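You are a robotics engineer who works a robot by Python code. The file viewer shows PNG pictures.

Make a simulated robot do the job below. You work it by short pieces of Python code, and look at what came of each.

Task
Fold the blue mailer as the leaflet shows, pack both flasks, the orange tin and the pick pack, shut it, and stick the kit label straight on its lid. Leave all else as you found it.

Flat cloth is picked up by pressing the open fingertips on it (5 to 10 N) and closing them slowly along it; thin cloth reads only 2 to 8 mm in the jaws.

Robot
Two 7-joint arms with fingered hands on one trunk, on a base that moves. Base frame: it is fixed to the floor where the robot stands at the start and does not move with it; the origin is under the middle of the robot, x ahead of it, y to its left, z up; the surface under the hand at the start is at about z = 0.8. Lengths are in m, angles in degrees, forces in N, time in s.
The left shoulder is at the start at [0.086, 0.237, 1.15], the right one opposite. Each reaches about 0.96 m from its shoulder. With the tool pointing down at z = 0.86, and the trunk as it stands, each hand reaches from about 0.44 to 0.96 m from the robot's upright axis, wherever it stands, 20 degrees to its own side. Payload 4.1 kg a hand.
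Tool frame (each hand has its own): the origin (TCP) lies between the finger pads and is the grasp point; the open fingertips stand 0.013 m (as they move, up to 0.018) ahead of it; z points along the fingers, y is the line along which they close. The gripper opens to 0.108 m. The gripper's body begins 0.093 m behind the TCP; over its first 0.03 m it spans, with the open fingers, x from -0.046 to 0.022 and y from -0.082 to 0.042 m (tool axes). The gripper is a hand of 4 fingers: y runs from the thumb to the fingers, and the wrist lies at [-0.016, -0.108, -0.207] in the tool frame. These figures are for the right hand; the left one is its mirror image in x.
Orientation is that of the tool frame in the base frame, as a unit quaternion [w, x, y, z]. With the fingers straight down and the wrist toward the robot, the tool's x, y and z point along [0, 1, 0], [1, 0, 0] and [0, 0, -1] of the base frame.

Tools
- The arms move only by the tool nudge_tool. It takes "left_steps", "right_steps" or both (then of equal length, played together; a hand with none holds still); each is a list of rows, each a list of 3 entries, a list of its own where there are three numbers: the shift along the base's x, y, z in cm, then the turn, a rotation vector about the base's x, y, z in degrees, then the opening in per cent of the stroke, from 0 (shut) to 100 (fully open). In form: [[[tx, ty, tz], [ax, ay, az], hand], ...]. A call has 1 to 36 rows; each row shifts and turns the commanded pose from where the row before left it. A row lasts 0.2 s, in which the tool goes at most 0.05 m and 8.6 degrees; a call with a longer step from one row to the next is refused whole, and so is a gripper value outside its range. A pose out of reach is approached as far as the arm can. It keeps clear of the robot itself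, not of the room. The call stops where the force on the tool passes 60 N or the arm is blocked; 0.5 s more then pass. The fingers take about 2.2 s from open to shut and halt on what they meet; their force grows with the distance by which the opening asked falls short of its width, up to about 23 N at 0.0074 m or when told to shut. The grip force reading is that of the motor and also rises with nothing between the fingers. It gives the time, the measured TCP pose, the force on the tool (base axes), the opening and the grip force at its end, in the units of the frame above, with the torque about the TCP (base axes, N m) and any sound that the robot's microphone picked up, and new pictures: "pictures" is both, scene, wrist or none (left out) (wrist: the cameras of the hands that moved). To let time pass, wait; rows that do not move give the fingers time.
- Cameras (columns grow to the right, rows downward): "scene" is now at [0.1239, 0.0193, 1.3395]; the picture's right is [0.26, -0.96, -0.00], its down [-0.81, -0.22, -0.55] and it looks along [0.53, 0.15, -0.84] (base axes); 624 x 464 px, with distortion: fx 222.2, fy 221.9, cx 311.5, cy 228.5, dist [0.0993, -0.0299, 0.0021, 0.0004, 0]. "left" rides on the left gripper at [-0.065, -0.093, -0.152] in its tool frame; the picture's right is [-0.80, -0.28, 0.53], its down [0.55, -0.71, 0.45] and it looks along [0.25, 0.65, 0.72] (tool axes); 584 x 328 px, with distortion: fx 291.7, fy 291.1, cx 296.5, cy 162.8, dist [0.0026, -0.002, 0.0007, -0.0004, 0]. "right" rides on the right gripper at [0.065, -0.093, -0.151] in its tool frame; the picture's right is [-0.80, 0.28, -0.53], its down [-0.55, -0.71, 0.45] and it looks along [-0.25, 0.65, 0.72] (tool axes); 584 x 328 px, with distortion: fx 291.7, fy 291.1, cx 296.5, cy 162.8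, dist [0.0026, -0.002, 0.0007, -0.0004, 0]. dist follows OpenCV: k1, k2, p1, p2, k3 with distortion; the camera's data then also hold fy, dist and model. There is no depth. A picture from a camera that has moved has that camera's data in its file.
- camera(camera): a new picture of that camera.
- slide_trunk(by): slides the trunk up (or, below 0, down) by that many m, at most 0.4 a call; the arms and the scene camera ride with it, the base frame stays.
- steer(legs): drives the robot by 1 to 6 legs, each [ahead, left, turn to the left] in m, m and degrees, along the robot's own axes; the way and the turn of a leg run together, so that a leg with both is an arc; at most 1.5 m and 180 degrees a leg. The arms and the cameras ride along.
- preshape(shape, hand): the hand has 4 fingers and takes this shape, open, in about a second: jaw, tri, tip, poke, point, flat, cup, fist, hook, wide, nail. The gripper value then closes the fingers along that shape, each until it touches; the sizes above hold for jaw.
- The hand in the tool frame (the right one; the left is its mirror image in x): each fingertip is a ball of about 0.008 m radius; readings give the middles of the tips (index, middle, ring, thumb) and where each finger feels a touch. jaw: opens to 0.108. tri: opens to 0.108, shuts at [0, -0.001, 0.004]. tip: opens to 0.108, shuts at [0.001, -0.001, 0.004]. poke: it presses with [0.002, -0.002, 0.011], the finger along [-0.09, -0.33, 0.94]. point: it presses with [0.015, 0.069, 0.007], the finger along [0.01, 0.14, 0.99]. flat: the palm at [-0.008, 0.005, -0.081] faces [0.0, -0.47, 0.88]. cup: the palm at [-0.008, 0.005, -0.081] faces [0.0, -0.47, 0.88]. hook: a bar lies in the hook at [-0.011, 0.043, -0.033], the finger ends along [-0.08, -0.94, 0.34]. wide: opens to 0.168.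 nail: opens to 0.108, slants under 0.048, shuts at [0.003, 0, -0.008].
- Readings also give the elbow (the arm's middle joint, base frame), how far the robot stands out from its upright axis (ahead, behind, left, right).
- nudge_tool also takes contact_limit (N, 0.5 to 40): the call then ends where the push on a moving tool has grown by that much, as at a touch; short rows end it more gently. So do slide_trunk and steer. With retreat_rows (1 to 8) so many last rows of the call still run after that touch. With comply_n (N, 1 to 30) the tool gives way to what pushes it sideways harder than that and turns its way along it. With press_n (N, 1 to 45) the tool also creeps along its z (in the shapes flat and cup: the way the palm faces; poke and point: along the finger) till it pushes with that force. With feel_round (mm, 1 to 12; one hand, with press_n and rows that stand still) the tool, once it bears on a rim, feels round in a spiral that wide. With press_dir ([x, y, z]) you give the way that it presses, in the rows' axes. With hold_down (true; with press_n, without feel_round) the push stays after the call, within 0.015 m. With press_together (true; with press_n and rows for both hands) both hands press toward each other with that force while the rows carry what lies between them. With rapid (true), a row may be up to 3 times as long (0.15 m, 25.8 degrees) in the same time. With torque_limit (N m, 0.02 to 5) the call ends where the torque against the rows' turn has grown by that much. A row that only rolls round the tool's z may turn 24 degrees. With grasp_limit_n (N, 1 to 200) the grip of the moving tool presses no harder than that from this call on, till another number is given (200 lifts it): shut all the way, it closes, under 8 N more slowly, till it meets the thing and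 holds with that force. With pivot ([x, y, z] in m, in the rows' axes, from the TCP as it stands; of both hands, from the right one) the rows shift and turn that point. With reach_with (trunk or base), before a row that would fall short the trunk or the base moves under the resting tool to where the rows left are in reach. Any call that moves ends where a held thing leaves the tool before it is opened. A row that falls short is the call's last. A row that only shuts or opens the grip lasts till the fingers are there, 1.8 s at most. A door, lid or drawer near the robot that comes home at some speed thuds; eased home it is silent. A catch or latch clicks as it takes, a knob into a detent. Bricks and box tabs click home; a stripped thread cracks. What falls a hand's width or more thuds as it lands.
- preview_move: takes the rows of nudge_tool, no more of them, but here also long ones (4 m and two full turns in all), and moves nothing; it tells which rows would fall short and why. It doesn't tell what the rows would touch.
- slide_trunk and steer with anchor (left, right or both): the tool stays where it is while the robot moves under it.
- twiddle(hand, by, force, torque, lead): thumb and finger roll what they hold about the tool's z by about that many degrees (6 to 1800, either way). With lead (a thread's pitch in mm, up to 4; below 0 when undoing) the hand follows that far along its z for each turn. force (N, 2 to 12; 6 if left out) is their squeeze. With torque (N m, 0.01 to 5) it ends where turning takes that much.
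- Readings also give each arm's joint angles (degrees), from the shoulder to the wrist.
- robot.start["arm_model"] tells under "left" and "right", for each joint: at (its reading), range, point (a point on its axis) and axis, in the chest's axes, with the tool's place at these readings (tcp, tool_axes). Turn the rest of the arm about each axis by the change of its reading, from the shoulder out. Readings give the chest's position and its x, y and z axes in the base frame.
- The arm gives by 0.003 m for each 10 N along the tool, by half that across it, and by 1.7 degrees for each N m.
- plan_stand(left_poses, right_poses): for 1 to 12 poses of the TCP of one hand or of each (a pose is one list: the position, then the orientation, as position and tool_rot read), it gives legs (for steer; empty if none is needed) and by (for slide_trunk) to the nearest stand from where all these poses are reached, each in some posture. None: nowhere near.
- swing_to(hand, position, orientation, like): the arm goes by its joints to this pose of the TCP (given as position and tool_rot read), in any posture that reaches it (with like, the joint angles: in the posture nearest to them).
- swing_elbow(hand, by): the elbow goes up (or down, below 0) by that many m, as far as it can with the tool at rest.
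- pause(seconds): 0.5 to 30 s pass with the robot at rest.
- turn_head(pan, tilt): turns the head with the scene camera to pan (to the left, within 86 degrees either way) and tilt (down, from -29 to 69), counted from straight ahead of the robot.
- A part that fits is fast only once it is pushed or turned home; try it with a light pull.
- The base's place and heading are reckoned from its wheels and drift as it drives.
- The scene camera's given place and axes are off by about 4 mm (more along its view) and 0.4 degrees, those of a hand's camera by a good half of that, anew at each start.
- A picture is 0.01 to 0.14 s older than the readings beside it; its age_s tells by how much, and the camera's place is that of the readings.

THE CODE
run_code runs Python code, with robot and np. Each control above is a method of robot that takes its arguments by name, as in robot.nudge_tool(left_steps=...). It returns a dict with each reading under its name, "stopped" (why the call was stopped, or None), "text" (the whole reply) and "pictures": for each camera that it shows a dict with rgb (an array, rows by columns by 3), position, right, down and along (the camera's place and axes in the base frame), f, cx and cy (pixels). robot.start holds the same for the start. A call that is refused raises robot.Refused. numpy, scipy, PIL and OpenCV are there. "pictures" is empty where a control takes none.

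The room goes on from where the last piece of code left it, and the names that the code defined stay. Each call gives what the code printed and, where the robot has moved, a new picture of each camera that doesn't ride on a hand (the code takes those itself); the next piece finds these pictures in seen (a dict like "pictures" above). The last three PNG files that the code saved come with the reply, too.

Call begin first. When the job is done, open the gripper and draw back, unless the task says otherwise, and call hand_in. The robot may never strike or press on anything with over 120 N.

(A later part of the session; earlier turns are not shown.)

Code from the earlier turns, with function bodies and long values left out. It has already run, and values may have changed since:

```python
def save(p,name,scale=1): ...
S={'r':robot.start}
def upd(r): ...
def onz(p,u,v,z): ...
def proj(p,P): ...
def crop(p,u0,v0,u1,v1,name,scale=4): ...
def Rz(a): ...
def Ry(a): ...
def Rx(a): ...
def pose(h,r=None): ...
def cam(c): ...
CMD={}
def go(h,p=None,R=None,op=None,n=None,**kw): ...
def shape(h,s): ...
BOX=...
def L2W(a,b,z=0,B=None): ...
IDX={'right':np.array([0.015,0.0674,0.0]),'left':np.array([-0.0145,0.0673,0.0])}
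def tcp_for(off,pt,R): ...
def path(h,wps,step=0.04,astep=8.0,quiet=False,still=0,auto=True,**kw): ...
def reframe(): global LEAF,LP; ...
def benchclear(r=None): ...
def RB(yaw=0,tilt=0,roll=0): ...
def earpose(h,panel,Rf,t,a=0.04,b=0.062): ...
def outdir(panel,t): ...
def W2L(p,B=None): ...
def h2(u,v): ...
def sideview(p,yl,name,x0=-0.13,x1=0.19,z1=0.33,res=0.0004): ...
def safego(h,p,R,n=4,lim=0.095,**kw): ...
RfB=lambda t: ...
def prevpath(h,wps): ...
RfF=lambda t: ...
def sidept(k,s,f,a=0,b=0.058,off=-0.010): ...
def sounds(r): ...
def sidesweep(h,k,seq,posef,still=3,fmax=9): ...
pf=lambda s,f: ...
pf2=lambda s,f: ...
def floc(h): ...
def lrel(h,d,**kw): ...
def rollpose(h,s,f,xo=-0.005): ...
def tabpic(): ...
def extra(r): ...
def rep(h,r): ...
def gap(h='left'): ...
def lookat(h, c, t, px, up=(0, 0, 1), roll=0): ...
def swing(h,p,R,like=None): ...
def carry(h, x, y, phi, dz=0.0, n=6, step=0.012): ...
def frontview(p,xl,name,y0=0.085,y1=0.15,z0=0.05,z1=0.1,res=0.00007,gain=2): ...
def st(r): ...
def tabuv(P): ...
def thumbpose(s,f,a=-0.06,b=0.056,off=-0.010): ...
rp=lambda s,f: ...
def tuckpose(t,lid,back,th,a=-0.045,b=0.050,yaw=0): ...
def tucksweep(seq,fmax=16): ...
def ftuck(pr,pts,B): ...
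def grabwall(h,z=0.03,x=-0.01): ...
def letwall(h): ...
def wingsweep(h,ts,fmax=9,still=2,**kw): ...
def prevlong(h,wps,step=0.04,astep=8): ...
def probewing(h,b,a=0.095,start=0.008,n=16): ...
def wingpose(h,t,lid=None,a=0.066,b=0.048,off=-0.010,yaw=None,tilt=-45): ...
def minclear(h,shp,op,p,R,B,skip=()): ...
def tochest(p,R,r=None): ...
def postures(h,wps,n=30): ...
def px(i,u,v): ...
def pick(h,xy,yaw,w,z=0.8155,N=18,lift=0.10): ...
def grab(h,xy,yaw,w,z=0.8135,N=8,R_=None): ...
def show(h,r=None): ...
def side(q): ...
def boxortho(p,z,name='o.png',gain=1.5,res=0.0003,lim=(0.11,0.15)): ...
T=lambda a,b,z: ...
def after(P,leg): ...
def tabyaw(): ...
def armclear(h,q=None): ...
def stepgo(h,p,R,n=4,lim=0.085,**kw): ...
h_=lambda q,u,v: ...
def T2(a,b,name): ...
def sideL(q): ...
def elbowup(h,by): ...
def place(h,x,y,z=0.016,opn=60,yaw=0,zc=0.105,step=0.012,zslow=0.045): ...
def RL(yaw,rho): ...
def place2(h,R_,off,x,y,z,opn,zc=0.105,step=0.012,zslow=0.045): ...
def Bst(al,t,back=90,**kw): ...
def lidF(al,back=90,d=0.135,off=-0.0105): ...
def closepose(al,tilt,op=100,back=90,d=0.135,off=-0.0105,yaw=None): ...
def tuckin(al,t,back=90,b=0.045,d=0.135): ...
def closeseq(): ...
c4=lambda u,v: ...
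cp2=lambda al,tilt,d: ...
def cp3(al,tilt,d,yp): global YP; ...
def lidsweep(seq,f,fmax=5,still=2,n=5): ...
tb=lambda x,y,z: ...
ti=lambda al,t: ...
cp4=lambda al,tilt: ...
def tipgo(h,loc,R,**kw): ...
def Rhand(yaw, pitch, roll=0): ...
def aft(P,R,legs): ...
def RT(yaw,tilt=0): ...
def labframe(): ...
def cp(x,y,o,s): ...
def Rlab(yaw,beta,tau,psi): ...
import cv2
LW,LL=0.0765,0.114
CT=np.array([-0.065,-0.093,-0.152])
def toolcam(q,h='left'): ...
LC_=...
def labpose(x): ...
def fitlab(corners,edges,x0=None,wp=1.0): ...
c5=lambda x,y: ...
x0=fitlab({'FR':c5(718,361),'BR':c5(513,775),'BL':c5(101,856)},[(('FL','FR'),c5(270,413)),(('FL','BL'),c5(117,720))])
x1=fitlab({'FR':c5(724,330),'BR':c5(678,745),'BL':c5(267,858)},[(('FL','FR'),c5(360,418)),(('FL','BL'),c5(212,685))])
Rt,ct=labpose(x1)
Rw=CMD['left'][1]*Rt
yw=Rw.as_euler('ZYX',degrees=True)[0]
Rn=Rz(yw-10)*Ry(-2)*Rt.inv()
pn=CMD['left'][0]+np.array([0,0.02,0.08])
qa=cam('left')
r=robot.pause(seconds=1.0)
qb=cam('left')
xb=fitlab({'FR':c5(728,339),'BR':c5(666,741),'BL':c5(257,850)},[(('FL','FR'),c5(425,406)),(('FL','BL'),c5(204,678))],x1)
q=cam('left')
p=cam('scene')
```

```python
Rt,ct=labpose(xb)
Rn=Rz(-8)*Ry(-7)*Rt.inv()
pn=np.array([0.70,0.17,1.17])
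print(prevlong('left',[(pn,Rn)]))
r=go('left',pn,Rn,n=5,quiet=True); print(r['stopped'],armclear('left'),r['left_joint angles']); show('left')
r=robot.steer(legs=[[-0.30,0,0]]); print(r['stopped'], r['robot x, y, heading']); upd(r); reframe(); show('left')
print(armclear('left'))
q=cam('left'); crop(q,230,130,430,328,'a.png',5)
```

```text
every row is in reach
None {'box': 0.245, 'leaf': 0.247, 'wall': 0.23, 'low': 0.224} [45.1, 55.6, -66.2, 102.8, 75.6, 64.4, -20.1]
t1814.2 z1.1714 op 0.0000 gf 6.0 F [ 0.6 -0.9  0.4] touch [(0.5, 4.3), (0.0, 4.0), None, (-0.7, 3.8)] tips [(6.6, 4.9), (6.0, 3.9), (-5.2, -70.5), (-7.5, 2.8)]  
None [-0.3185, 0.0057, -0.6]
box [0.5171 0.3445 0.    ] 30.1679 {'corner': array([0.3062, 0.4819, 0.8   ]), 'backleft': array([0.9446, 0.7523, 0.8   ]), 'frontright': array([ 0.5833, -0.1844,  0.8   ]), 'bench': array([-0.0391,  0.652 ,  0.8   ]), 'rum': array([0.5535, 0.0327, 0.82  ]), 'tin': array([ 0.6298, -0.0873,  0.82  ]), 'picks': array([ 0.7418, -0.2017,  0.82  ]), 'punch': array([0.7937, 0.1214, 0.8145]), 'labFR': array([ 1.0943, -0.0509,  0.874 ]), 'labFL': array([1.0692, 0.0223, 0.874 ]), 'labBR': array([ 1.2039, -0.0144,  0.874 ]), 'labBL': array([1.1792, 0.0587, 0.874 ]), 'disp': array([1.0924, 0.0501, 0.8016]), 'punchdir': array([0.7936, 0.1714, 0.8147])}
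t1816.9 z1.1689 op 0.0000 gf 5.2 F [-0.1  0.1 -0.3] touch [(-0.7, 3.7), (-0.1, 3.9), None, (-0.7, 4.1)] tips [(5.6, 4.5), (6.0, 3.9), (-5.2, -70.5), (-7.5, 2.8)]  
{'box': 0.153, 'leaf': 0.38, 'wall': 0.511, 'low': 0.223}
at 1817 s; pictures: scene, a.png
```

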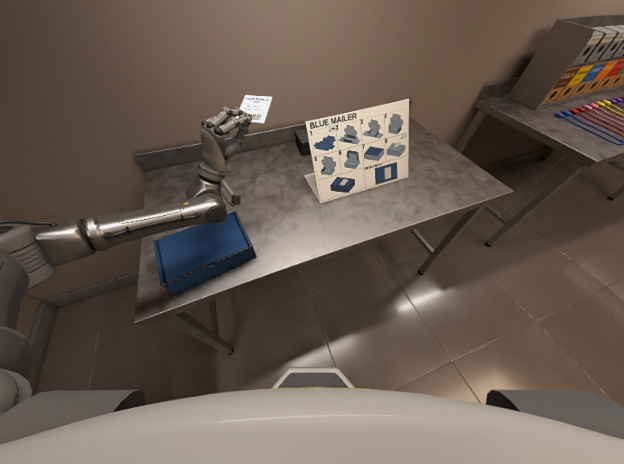

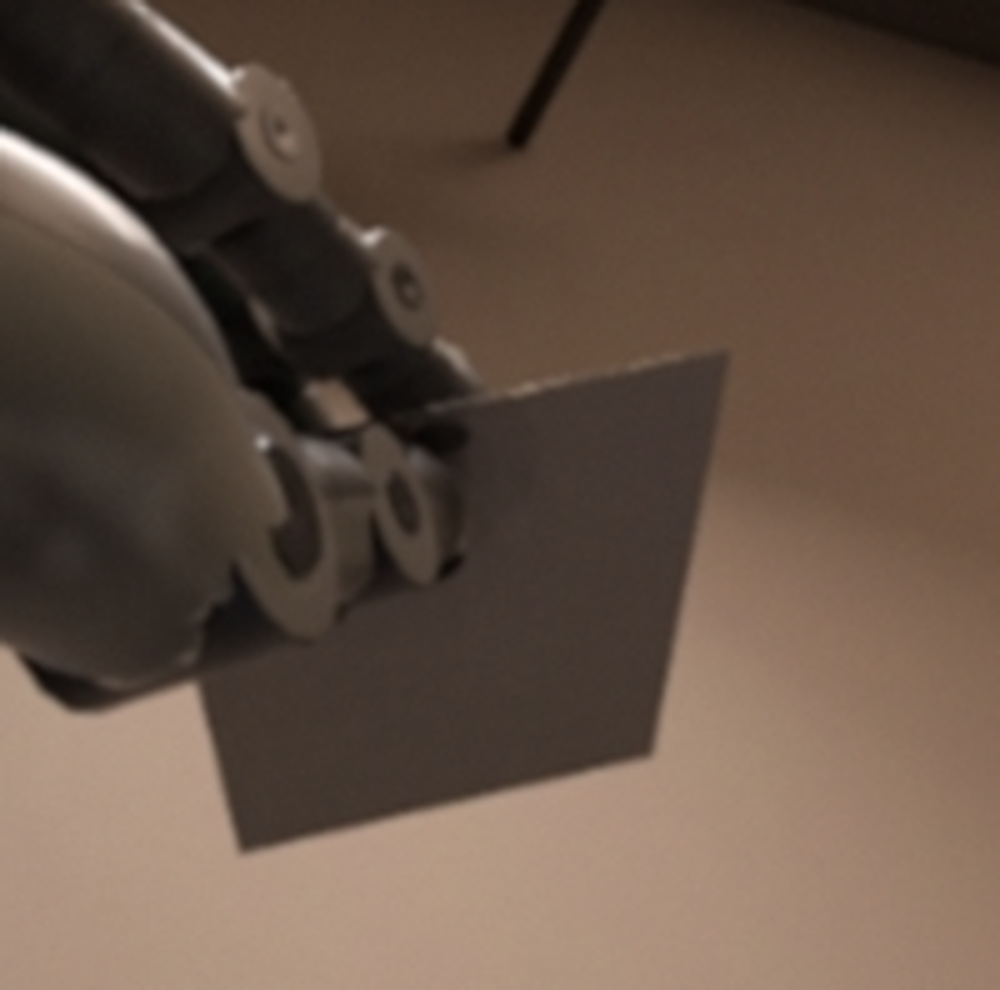

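```python
xc=fitlab({'FR':c5(731,349),'BR':c5(652,755),'BL':c5(242,854)},[(('FL','FR'),c5(430,410)),(('FL','BL'),c5(197,680))],xb)
r=robot.steer(legs=[[0,0,25],[0,0.08,0]]); print(r['stopped'], r['robot x, y, heading']); upd(r); reframe(); show('left')
print(armclear('left'),armclear('right'), benchclear())
q=cam('left'); crop(q,230,130,430,328,'a.png',5)
```

```text
psi,bend,twist [31.   5.3  4.1] pinch from front 0.0095 from left 0.0284 off -0.0006 rms 0.54
None [-0.3548, 0.0818, 24.4]
box [0.6158 0.0094 0.    ] 5.1678999999999995 {'corner': array([0.4827, 0.223 , 0.8   ]), 'backleft': array([1.1756, 0.1984, 0.8   ]), 'frontright': array([ 0.4523, -0.4979,  0.8   ]), 'bench': array([0.2417, 0.5232, 0.8   ]), 'rum': array([ 0.517 , -0.2886,  0.82  ]), 'tin': array([ 0.5355, -0.4296,  0.82  ]), 'picks': array([ 0.5887, -0.5806,  0.82  ]), 'punch': array([ 0.7723, -0.3098,  0.8145]), 'labFR': array([ 0.9719, -0.5929,  0.874 ]), 'labFL': array([ 0.9801, -0.516 ,  0.874 ]), 'labBR': array([ 1.0866, -0.6061,  0.874 ]), 'labBL': array([ 1.0951, -0.5295,  0.874 ]), 'disp': array([ 1.0128, -0.5006,  0.8016]), 'punchdir': array([ 0.7933, -0.2644,  0.8147])}
t1819.9 z1.1702 op 0.0000 gf 6.3 F [0.4 0.8 0.2] touch [(0.2, 4.3), (0.2, 4.2), None, (-0.2, 3.8)] tips [(5.3, 3.9), (6.0, 3.9), (-5.2, -70.5), (-7.5, 2.8)]  
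{'box': 0.219, 'leaf': 0.74, 'wall': 0.584, 'low': 0.223} {'box': 0.629, 'leaf': 0.558, 'wall': 0.919, 'low': 0.209} 0.32401952307986737
at 1820 s; pictures: scene, a.png
```

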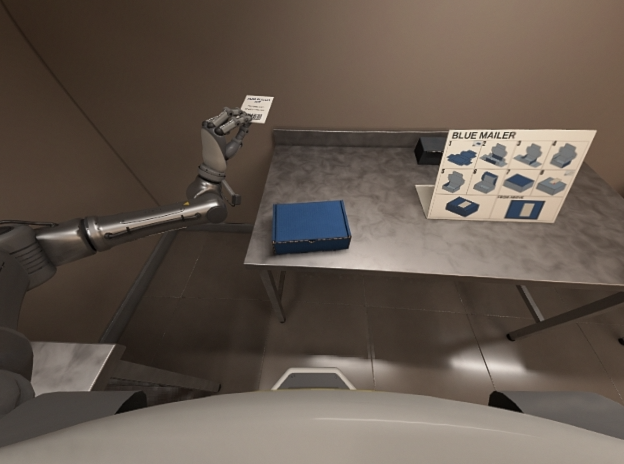

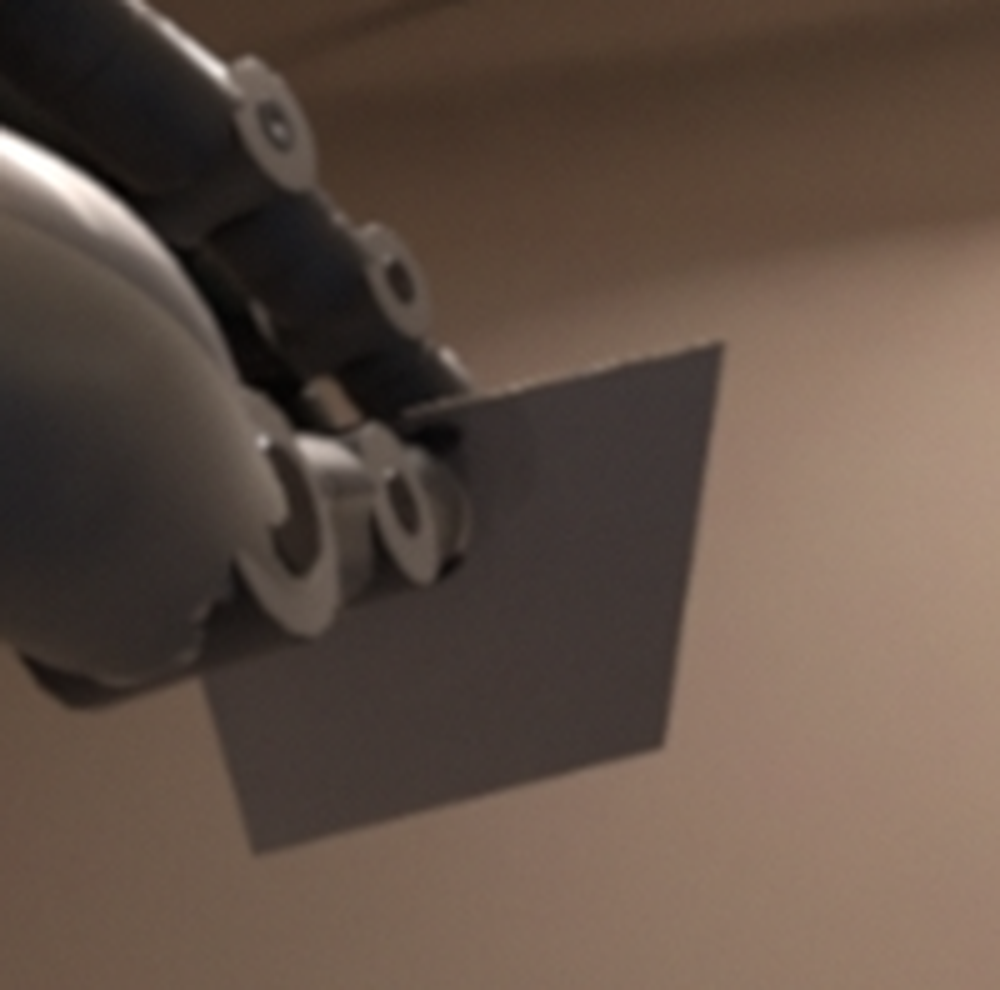

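```python
r=shape('right','point')
wps=[(np.array([0.44,-0.64,1.0]),RT(-25,0)),(np.array([0.52,-0.56,0.99]),RT(-15,-8))]
print(prevlong('right',wps))
for p_,R_ in wps: r=go('right',p_,R_,quiet=True); print(r['stopped'],armclear('right'))
qr=cam('right'); save(qr,'r.png',2); show('left')
q=cam('left'); crop(q,230,130,430,328,'a.png',5)
```

```text
every row is in reach
None {'box': 0.608, 'leaf': 0.45, 'wall': 0.795, 'low': 0.218}
None {'box': 0.52, 'leaf': 0.393, 'wall': 0.739, 'low': 0.195}
t1824.6 z1.1705 op 0.0000 gf 5.8 F [0.4 0.2 0.1] touch [(0.1, 4.1), (-0.4, 2.9), None, (-0.4, 3.4)] tips [(5.0, 5.2), (6.0, 3.9), (-5.2, -70.5), (-7.5, 2.8)]
at 1825 s; pictures: scene, r.png, a.png
```

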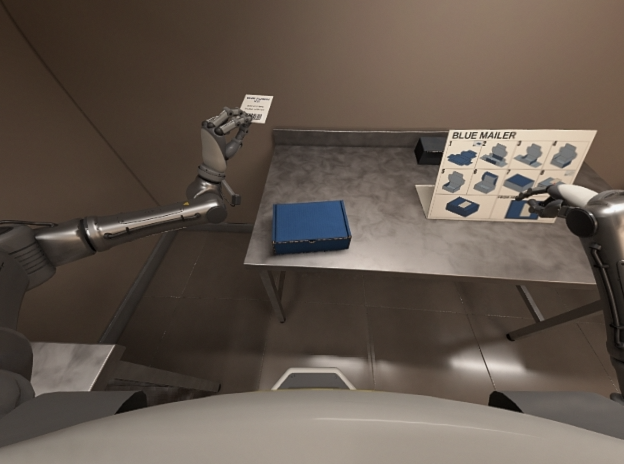

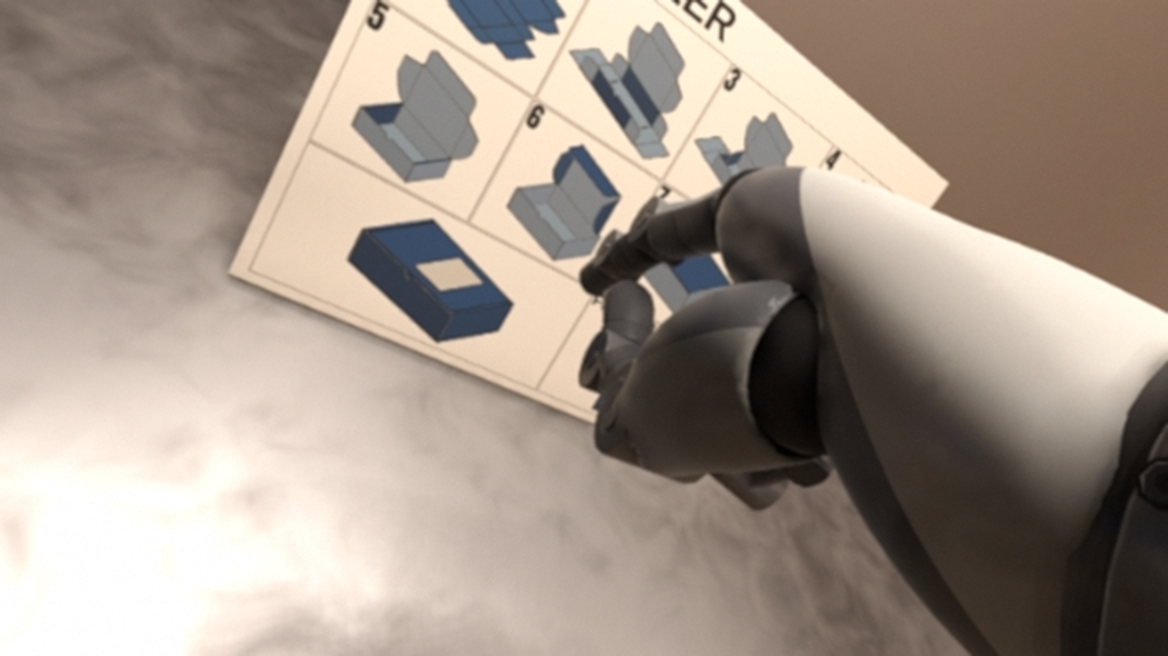

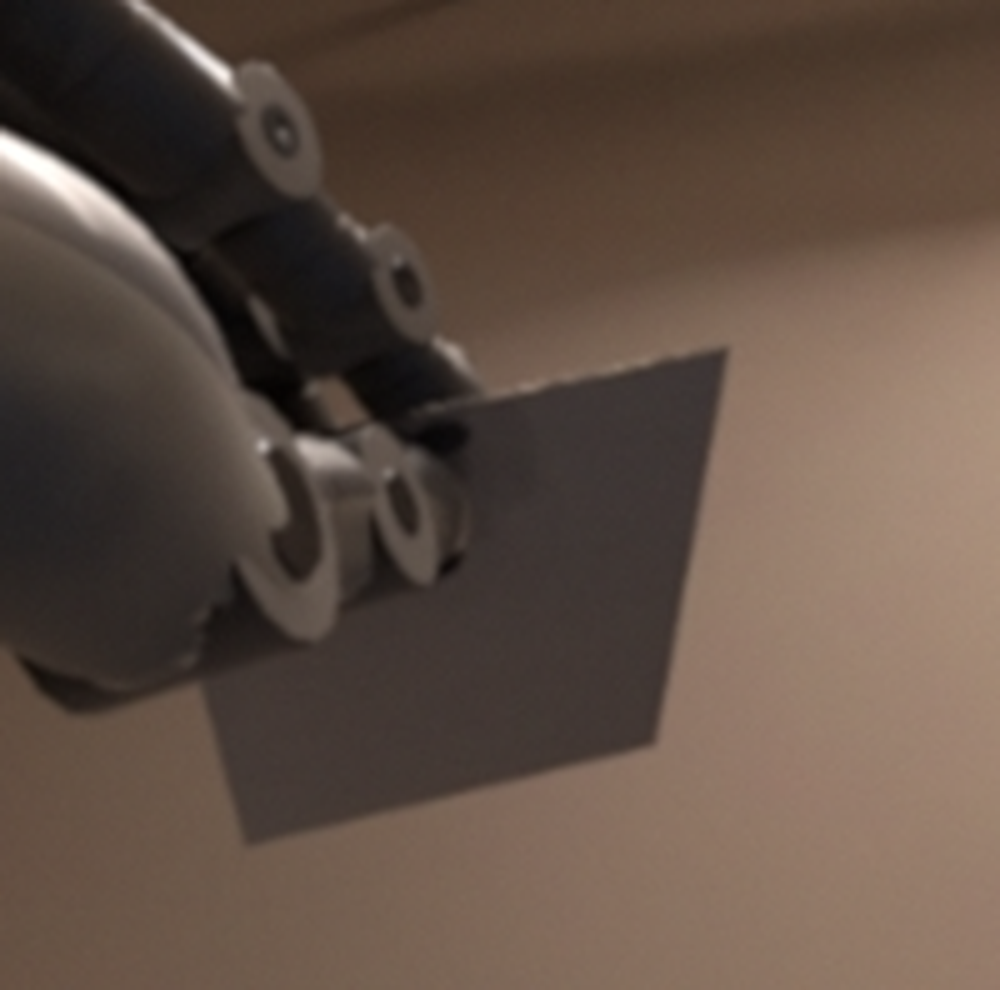

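```python
wps=[(np.array([0.54,-0.70,0.95]),RT(-22,-10))]
print(prevlong('right',wps))
for p_,R_ in wps: r=go('right',p_,R_,quiet=True); print(r['stopped'],armclear('right'))
qr=cam('right'); save(qr,'r.png',2); show('left')
```

```text
every row is in reach
None {'box': 0.579, 'leaf': 0.346, 'wall': 0.715, 'low': 0.21}
t1826.1 z1.1709 op 0.0000 gf 6.5 F [-0.6 -0.1  0. ] touch [(-0.2, 3.4), (-0.3, 3.4), None, (-0.6, 4.2)] tips [(5.0, 5.2), (6.0, 3.9), (-5.2, -70.5), (-7.5, 2.8)]
at 1826 s; pictures: scene, r.png
```

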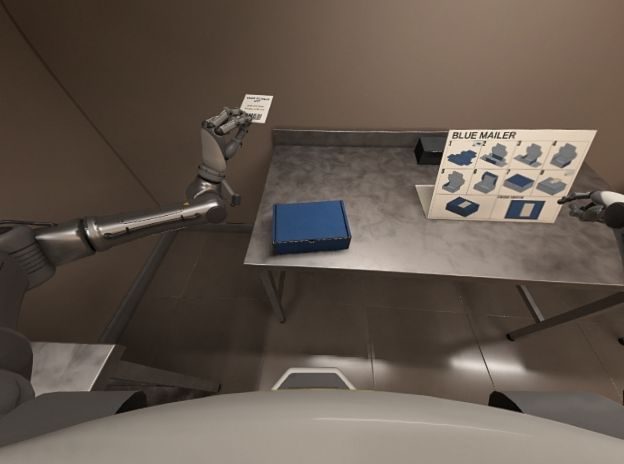

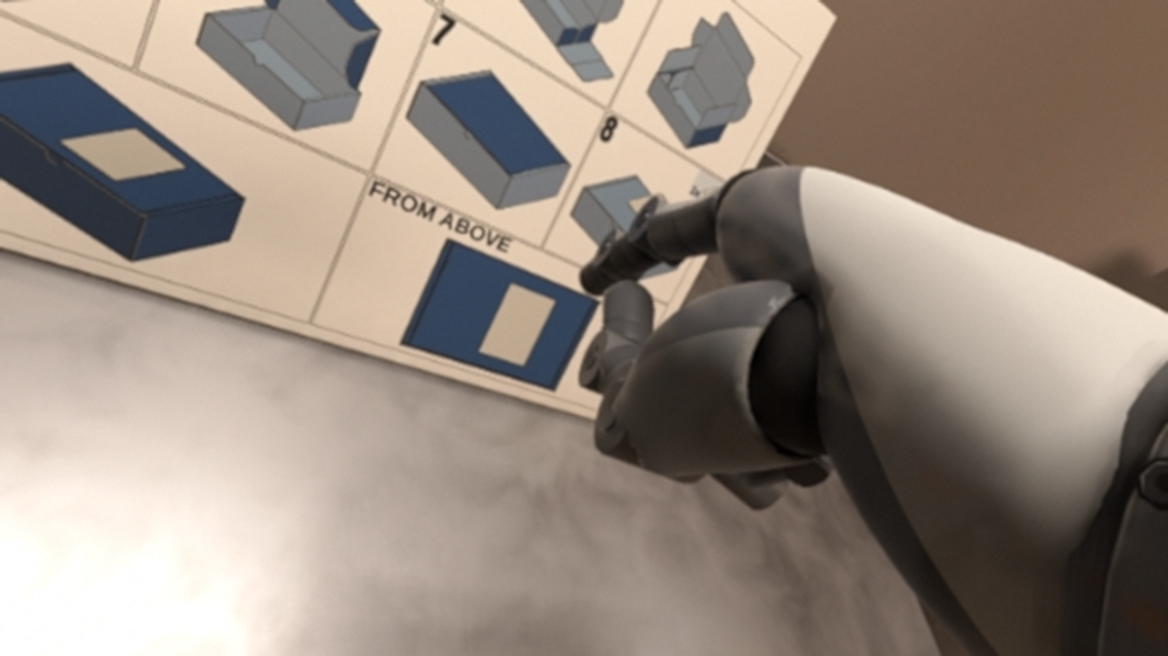

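```python
QLEAF=qr
crop(qr,190,110,310,205,'a.png',10)
```

```text
at 1826 s; pictures: a.png
```

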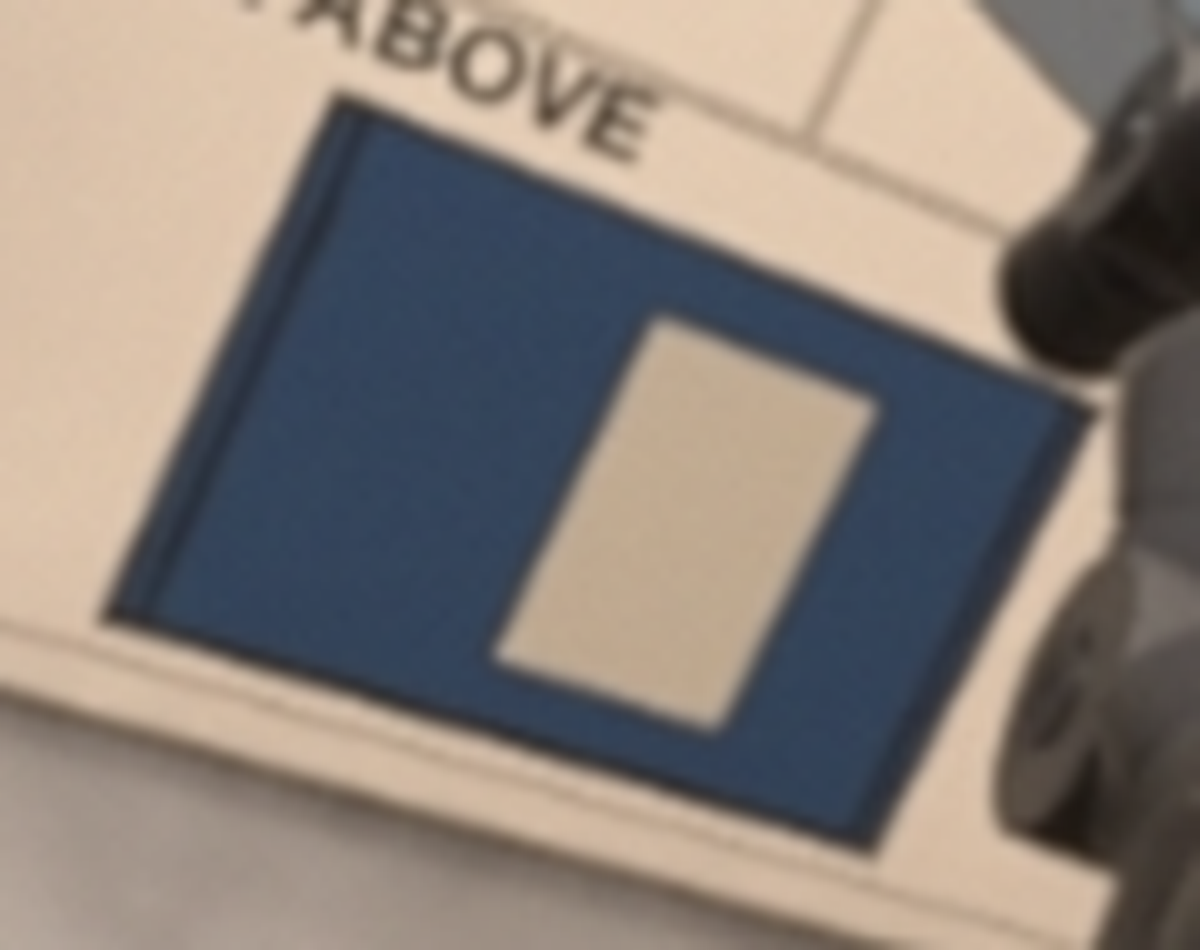

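```python
src=np.float32([[336,90],[1101,408],[876,857],[101,622]]); dst=np.float32([[0,0],[1,0],[1,1],[0,1]])
Hh=cv2.getPerspectiveTransform(src,dst)
lp=cv2.perspectiveTransform(np.float32([[[657,311],[882,402],[718,738],[491,658]]]),Hh)[0]; print(np.round(lp,3), lp.mean(0))
wd=(lp[1,0]+lp[2,0]-lp[0,0]-lp[3,0])/2; ht=(lp[2,1]+lp[3,1]-lp[0,1]-lp[1,1])/2; print('outline size if label is 0.0765 x 0.114:',LW/wd,LL/ht)
print('offset right of centre (0.26 wide): %.4f, toward front (0.172): %.4f'%((lp.mean(0)[0]-.5)*0.26,(lp.mean(0)[1]-.5)*0.172))
Rp=RB(70,-15)
ptip=L2W(0.045,-0.02,0.084)
res=postures('right',[(tcp_for(IDX['right'],ptip+np.array([0,-0.08,0.08]),Rp),Rp),(tcp_for(IDX['right'],ptip,Rp),Rp)],20)
print(S['r']['right_joint angles'])
```

```text
[[0.427 0.145]
 [0.729 0.147]
 [0.729 0.864]
 [0.423 0.85 ]] [0.5769 0.5014]
outline size if label is 0.0765 x 0.114: 0.25133055 0.16025186
offset right of centre (0.26 wide): 0.0200, toward front (0.172): 0.0002
margin 67 [ 58.  56. -73.  77. -45.  41. 105.] [ 57.  44. -80.  71. -43.  32. 102.] elbow [ 0.36 -0.49  1.18] [ 0.39 -0.44  1.14]
margin 57 [ 47.  49. -48.  74. -68.  55. 115.] [ 53.  43. -70.  69. -54.  37. 107.] elbow [ 0.35 -0.48  1.11] [ 0.38 -0.43  1.11]
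margin 47 [ 45.  49. -41.  97.  95. -55. -37.] [ 42.  37. -45.  91.  84. -51. -36.] elbow [ 0.34 -0.48  1.11] [ 0.35 -0.42  1.05]
margin 12 [ 102.   45. -135.   78. -147.  -36. -115.] [  93.   34. -130.   71. -142.  -30. -120.] elbow [ 0.44 -0.38  1.38] [ 0.47 -0.32  1.31]
margin 3 [ 98. -12. 139.  95. 125. 103.  33.] [ 92. -20. 141.  88. 135.  94.  37.] elbow [ 0.44 -0.07  1.26] [ 0.41 -0.03  1.21]
[1.5, 47.1, 22.8, 98.6, 36.8, -67.5, 12.9]
at 1826 s; pictures: none, as the robot has not moved
```

```python
pv=tcp_for(IDX['right'],L2W(0.045,-0.13,0.15),Rp)
wps=[(np.array([0.55,-0.52,1.0]),RT(-8,-5)),(np.array([0.58,-0.35,1.0]),RT(25,-8)),(pv,Rp)]
print(prevlong('right',wps))
r=path('right',[(p_,R_,None,None) for p_,R_ in wps],quiet=True); print(r['stopped'],armclear('right'),r['right_joint angles'])
qr=cam('right'); save(qr,'r.png',2); show('left')
boxortho(qr,0.074,'o.png')
ps=cam('scene'); boxortho(ps,0.074,'os.png')
```

```text
every row is in reach
None {'box': 0.269, 'leaf': 0.209, 'wall': 0.511, 'low': 0.221} [34.5, 33.7, -15.3, 93.4, 80.8, -77.5, -43.5]
t1830.7 z1.1700 op 0.0000 gf 5.7 F [-0.2  0.6  0.6] touch [(0.3, 3.9), (-0.4, 4.1), None, (0.3, 3.2)] tips [(5.5, 3.9), (6.0, 3.9), (-5.2, -70.5), (-7.5, 2.8)]
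at 1831 s; pictures: scene, r.png, o.png, os.png
```

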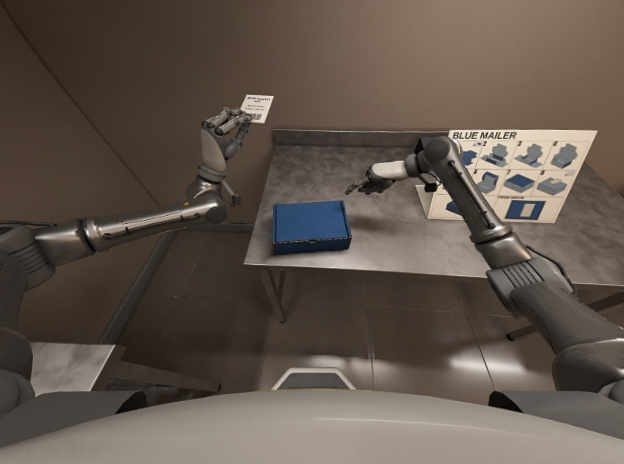

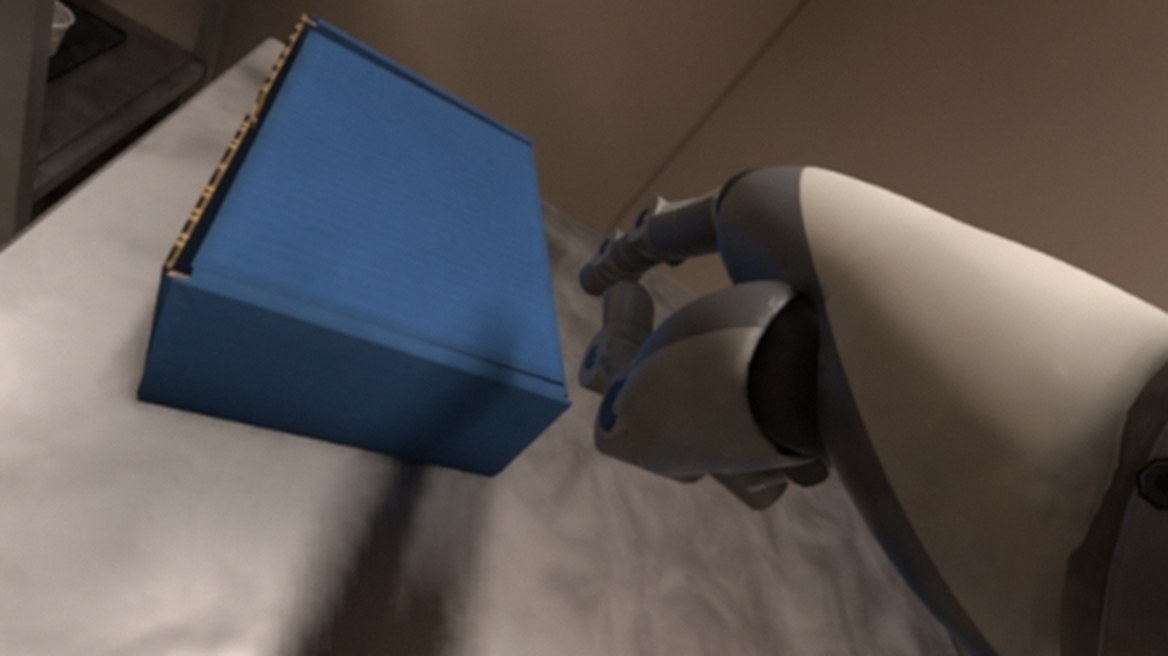

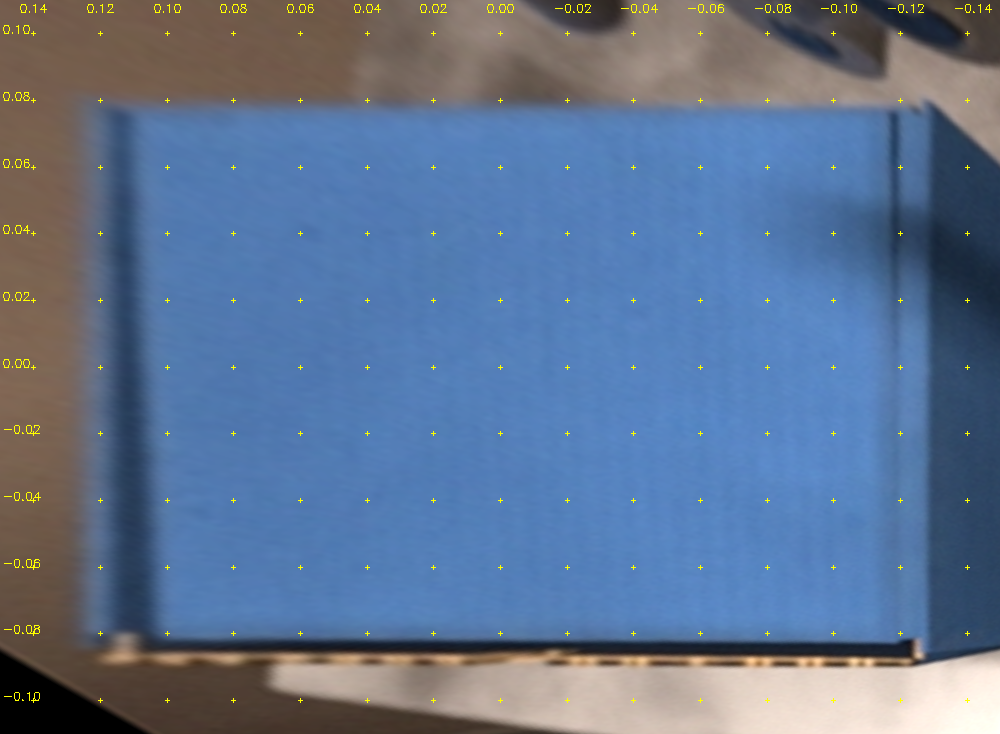

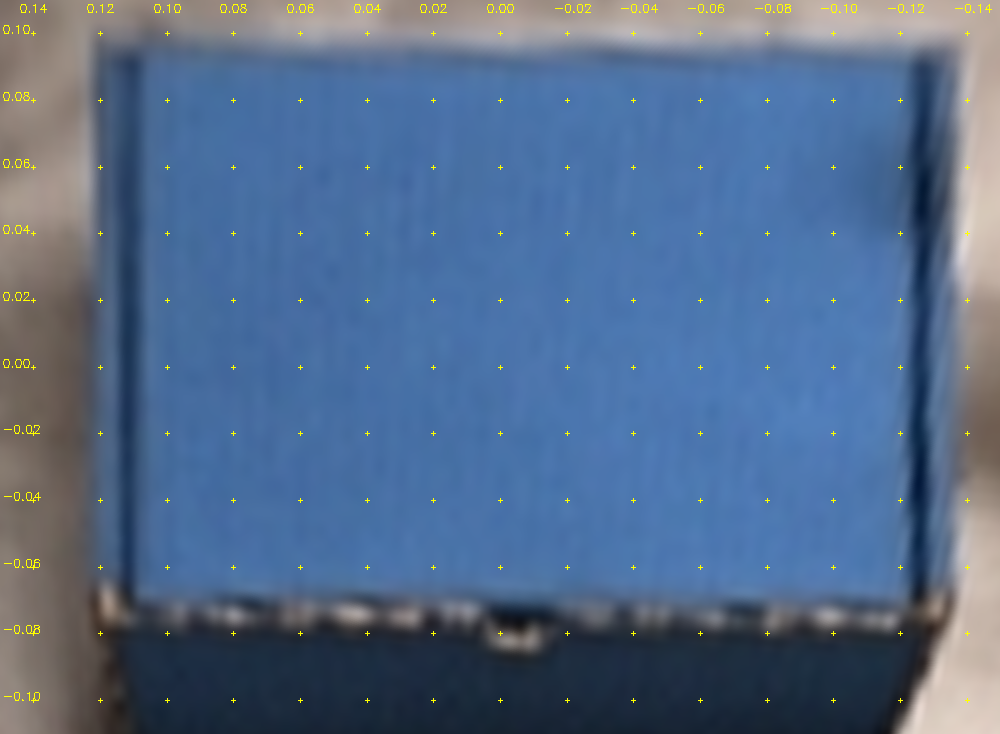

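```python
for nm,uv,z in (('FRbot',(139,398),0.8),('BRbot',(494,476),0.8),('BRtop',(571,403),0.877),('FRtop',(166,272),0.877),('FLtop',(305,14),0.877),('BLtop',(531,140),0.877)):
    print(nm,np.round(W2L(onz(qr,*cp(*uv,(0,0),2),z)),4))
q=cam('left'); crop(q,230,130,430,328,'a.png',5)
```

```text
FRbot [-0.0842 -0.1273  0.    ]
BRbot [ 0.0792 -0.1285  0.    ]
BRtop [ 0.0771 -0.1311  0.077 ]
FRtop [-0.0878 -0.1287  0.077 ]
FLtop [-0.0872  0.1119  0.077 ]
BLtop [0.0757 0.1151 0.077 ]
at 1831 s; pictures: a.png
```

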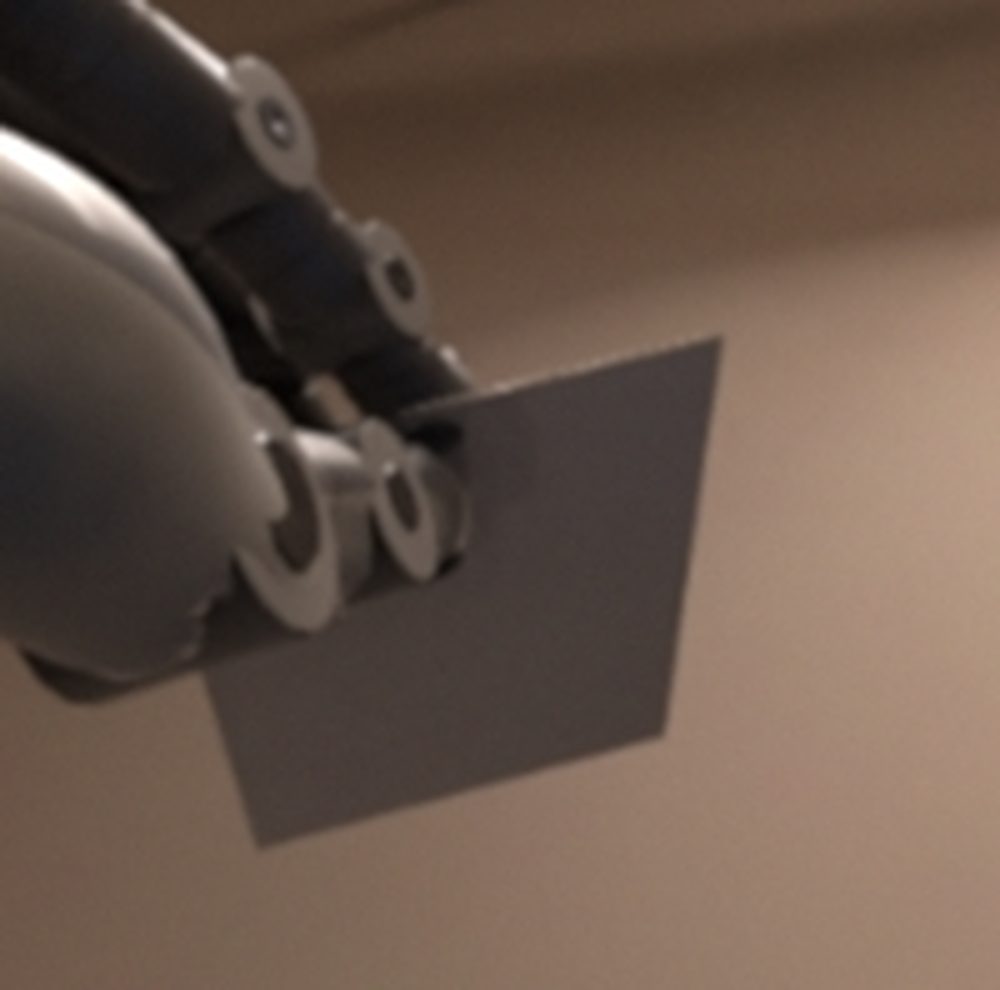

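```python
c=L2W(-0.0025,-0.0015); BOX['x'],BOX['y']=c[0],c[1]; BOX['phi']-=0.35
xd=fitlab({'FR':c5(723,335),'BR':c5(664,736),'BL':c5(258,850)},[(('FL','FR'),c5(410,410)),(('FL','BL'),c5(202,672))],xc)
def handfor(x,edge,beta,yaw=0,tau=0):
    # TCP pose that puts the middle of the label's far edge at box-local 'edge', tilted down by beta
    Rt,ct=labpose(x); Rw=Rz(BOX['phi']+yaw)*Rx(tau)*Ry(beta); R=Rw*Rt.inv()
    return L2W(*edge)-R.apply(ct+Rt.apply([LL/2,0,0])),R
def labW(x,h='left'):
    P,R=pose(h); Rt,ct=labpose(x)
    return {k:P+R.apply(ct+Rt.apply(v)) for k,v in LC_.items()}
ph,Rh=handfor(xd,(0.057,-0.02,0.175),0)
pt_,Rt_=handfor(xd,(0.057,-0.02,0.080),25)
pe,Re=handfor(xd,(0.057,-0.02,0.0745),25)
print(np.round(W2L(ph),3),np.round(W2L(pt_),3))
Bc=dict(BOX)
for p_,R_ in ((ph,Rh),(pe,Re)):
    print(minclear('left','jaw',0,p_,R_,Bc), 'wrist',np.round(W2L(p_+R_.apply([0.016,-0.108,-0.207])),3))
print(prevlong('left',[(ph+np.array([0,0.03,0.08]),Rh),(ph,Rh),(pt_,Rt_),(pe,Re)]))
res=postures('left',[(ph,Rh),(pe,Re)],12)
print(S['r']['left_joint angles'])
```

```text
psi,bend,twist [29.3  5.   2.7] pinch from front 0.0097 from left 0.0288 off -0.0007 rms 0.61
[-0.05  -0.009  0.174] [-0.04  -0.009  0.124]
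(np.float64(0.03690144352970301), 'front/neck') wrist [-0.212  0.101  0.046]
(np.float64(0.009195363891588624), 'front/thumb0') wrist [-0.241  0.101  0.071]
every row is in reach
margin 30 [  37.   30.  -83.   81. -103.  -82.  142.] [ 27.  31. -74.  89. -91. -63. 140.] elbow [0.32 0.38 0.99] [0.26 0.39 0.96]
margin 28 [ -0.   5. -39.  96.  20.  42. -22.] [  1.  14. -41. 112.  83.  26. -66.] elbow [0.1  0.25 0.88] [0.1  0.31 0.89]
margin 10 [  -7.  -13.   -3.   99.  140.  -46. -142.] [ -11.   -7.  -14.  110.  122.  -13. -116.] elbow [0.06 0.15 0.89] [0.03 0.18 0.88]
[45.0, 55.7, -66.2, 103.2, 75.5, 64.6, -20.3]
at 1831 s; pictures: scene
```

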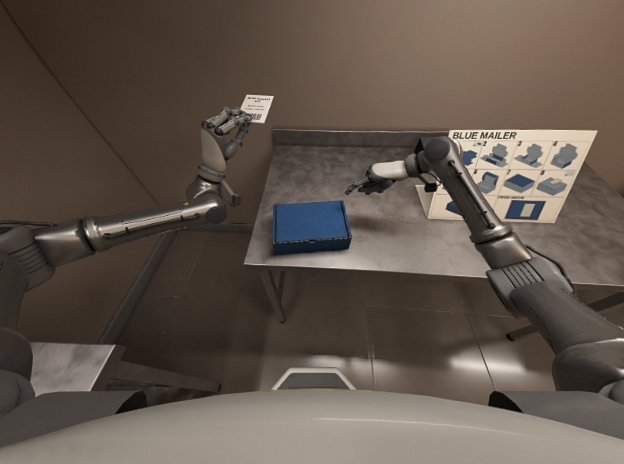

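```python
ph,Rh=handfor(xd,(0.057,-0.02,0.185),0)
r=path('left',[(ph+np.array([0,0.03,0.08]),Rh,None,6),(ph,Rh,None,4)],quiet=True); print(r['stopped'],armclear('left'),r['left_joint angles'],benchclear()); show('left')
q=cam('left'); crop(q,230,130,430,328,'a.png',5)
qr=cam('right'); save(qr,'r.png',2)
ps=cam('scene'); crop(ps,240,150,400,290,'s.png',6)
for k,v in labW(xd).items(): print(k,np.round(W2L(v),4),np.round(proj(qr,v)[0]*2+.5),np.round((proj(ps,v)[0]+.5-[240,150])*6))
```

```text
None {'box': 0.096, 'leaf': 0.59, 'wall': 0.753, 'low': 0.058} [28.0, 31.5, -76.0, 107.7, 73.6, 70.9, -59.4] 0.20517055464713221
t1833.2 z0.9854 op 0.0000 gf 5.5 F [-0.5  0.1 -0.2] touch [(-0.3, 4.2), (0.0, 3.8), None, (-0.7, 4.0)] tips [(5.5, 3.9), (6.0, 3.9), (-5.2, -70.5), (-7.5, 2.8)]  
FL [-0.0583  0.0211  0.1863] [ 412. -101.] [375. 388.]
FR [-0.0583 -0.0554  0.1867] [396. -52.] [535. 377.]
BL [0.0557 0.0212 0.1863] [617.  49.] [362. 226.]
BR [ 0.0557 -0.0553  0.1867] [647. 117.] [507. 217.]
at 1833 s; pictures: scene, a.png, r.png, s.png
```

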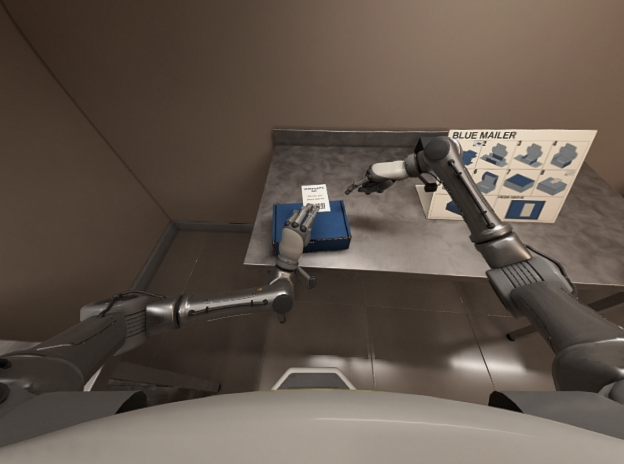

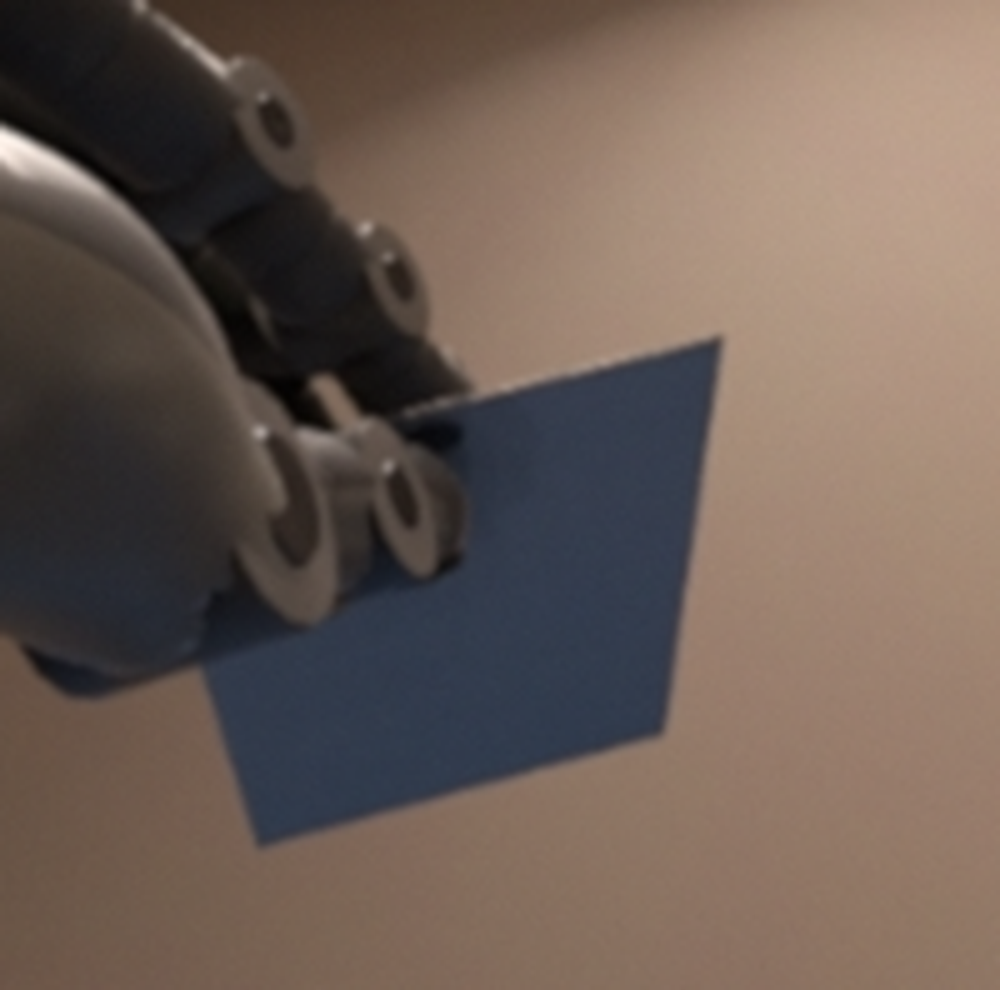

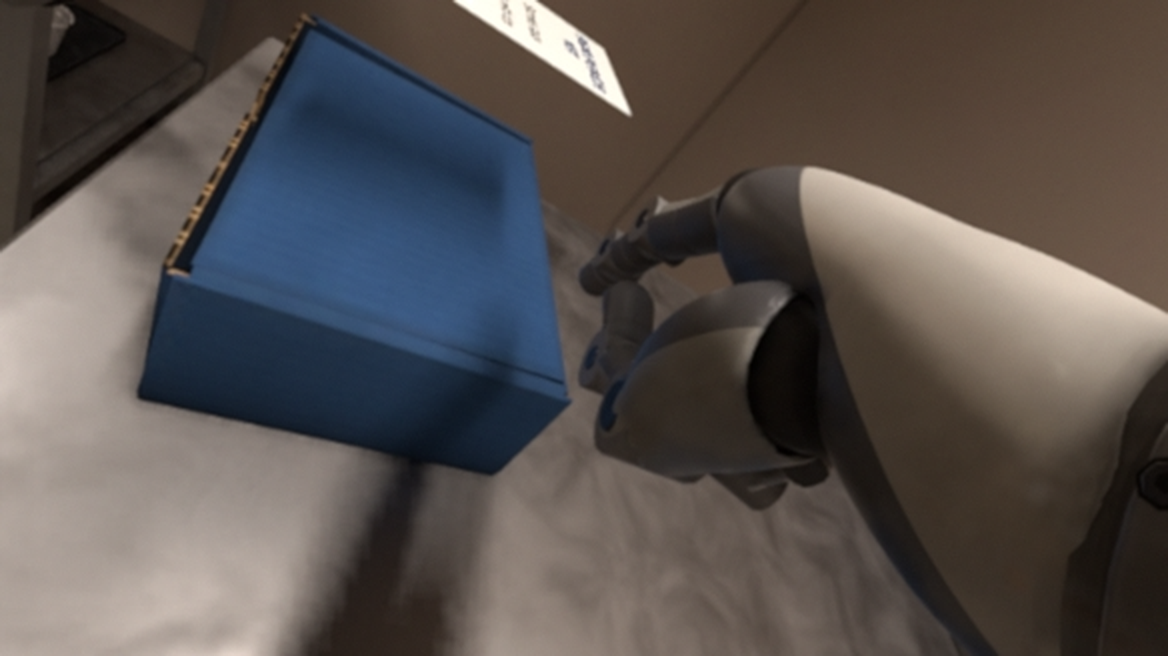

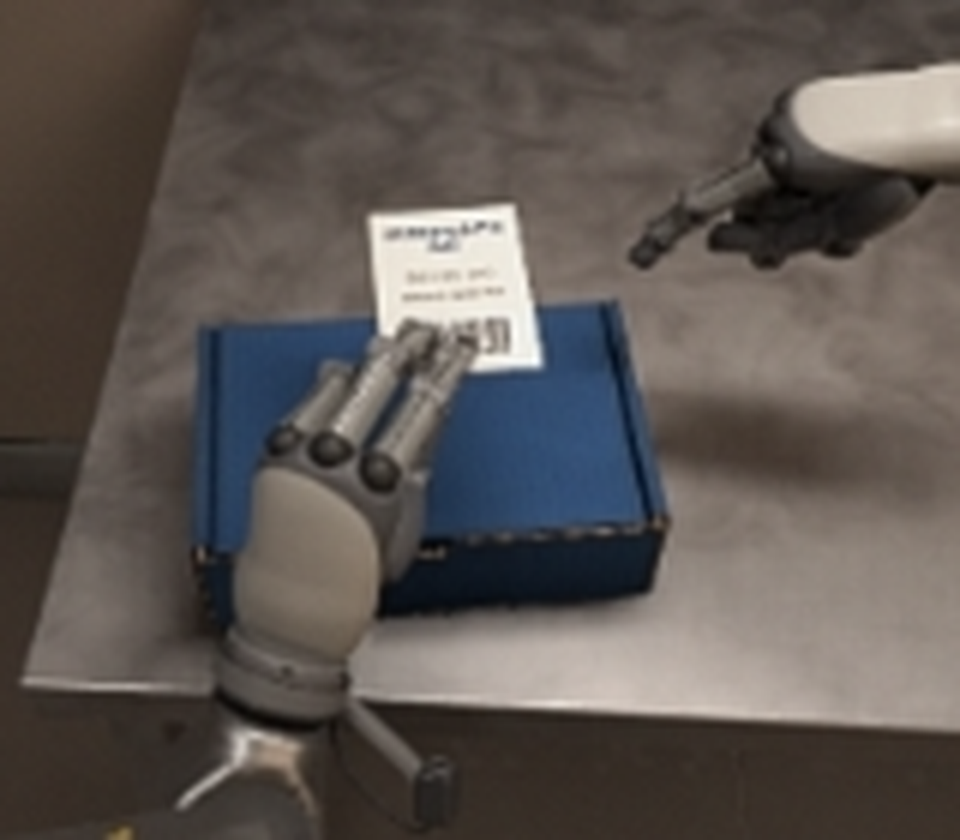

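```python
pt_,Rt_=handfor(xd,(0.060,-0.02,0.087),23)
r=go('left',pt_,Rt_,n=4,quiet=True); print(r['stopped'],armclear('left'),r['left_joint angles']); show('left')
def views():
    global q,qr,ps
    q=cam('left'); crop(q,230,130,430,328,'a.png',5)
    qr=cam('right'); crop(qr,70,0,310,210,'r.png',5)
    ps=cam('scene'); crop(ps,265,180,365,265,'s.png',11)
views()
for k,v in labW(xd).items(): print(k,np.round(W2L(v),4),np.round((proj(qr,v)[0]+.5-[70,0])*5),np.round((proj(ps,v)[0]+.5-[265,180])*11))
```

```text
None {'box': 0.108, 'leaf': 0.595, 'wall': 0.765, 'low': 0.075} [25.3, 32.4, -70.5, 113.7, 98.0, 62.7, -65.0]
t1834.5 z0.9283 op 0.0000 gf 6.1 F [ 0.  -1.1 -0.3] touch [(0.3, 4.0), (-0.1, 4.1), None, (-0.7, 4.2)] tips [(5.5, 3.9), (6.0, 3.9), (-5.2, -70.5), (-7.5, 2.8)]  
FL [-0.0466  0.022   0.132 ] [621.  66.] [414. 478.]
FR [-0.0465 -0.0545  0.132 ] [574. 242.] [685. 460.]
BL [0.0584 0.0222 0.0876] [961. 471.] [399. 313.]
BR [ 0.0585 -0.0543  0.0877] [983. 670.] [636. 298.]
at 1835 s; pictures: scene, a.png, r.png, s.png
```

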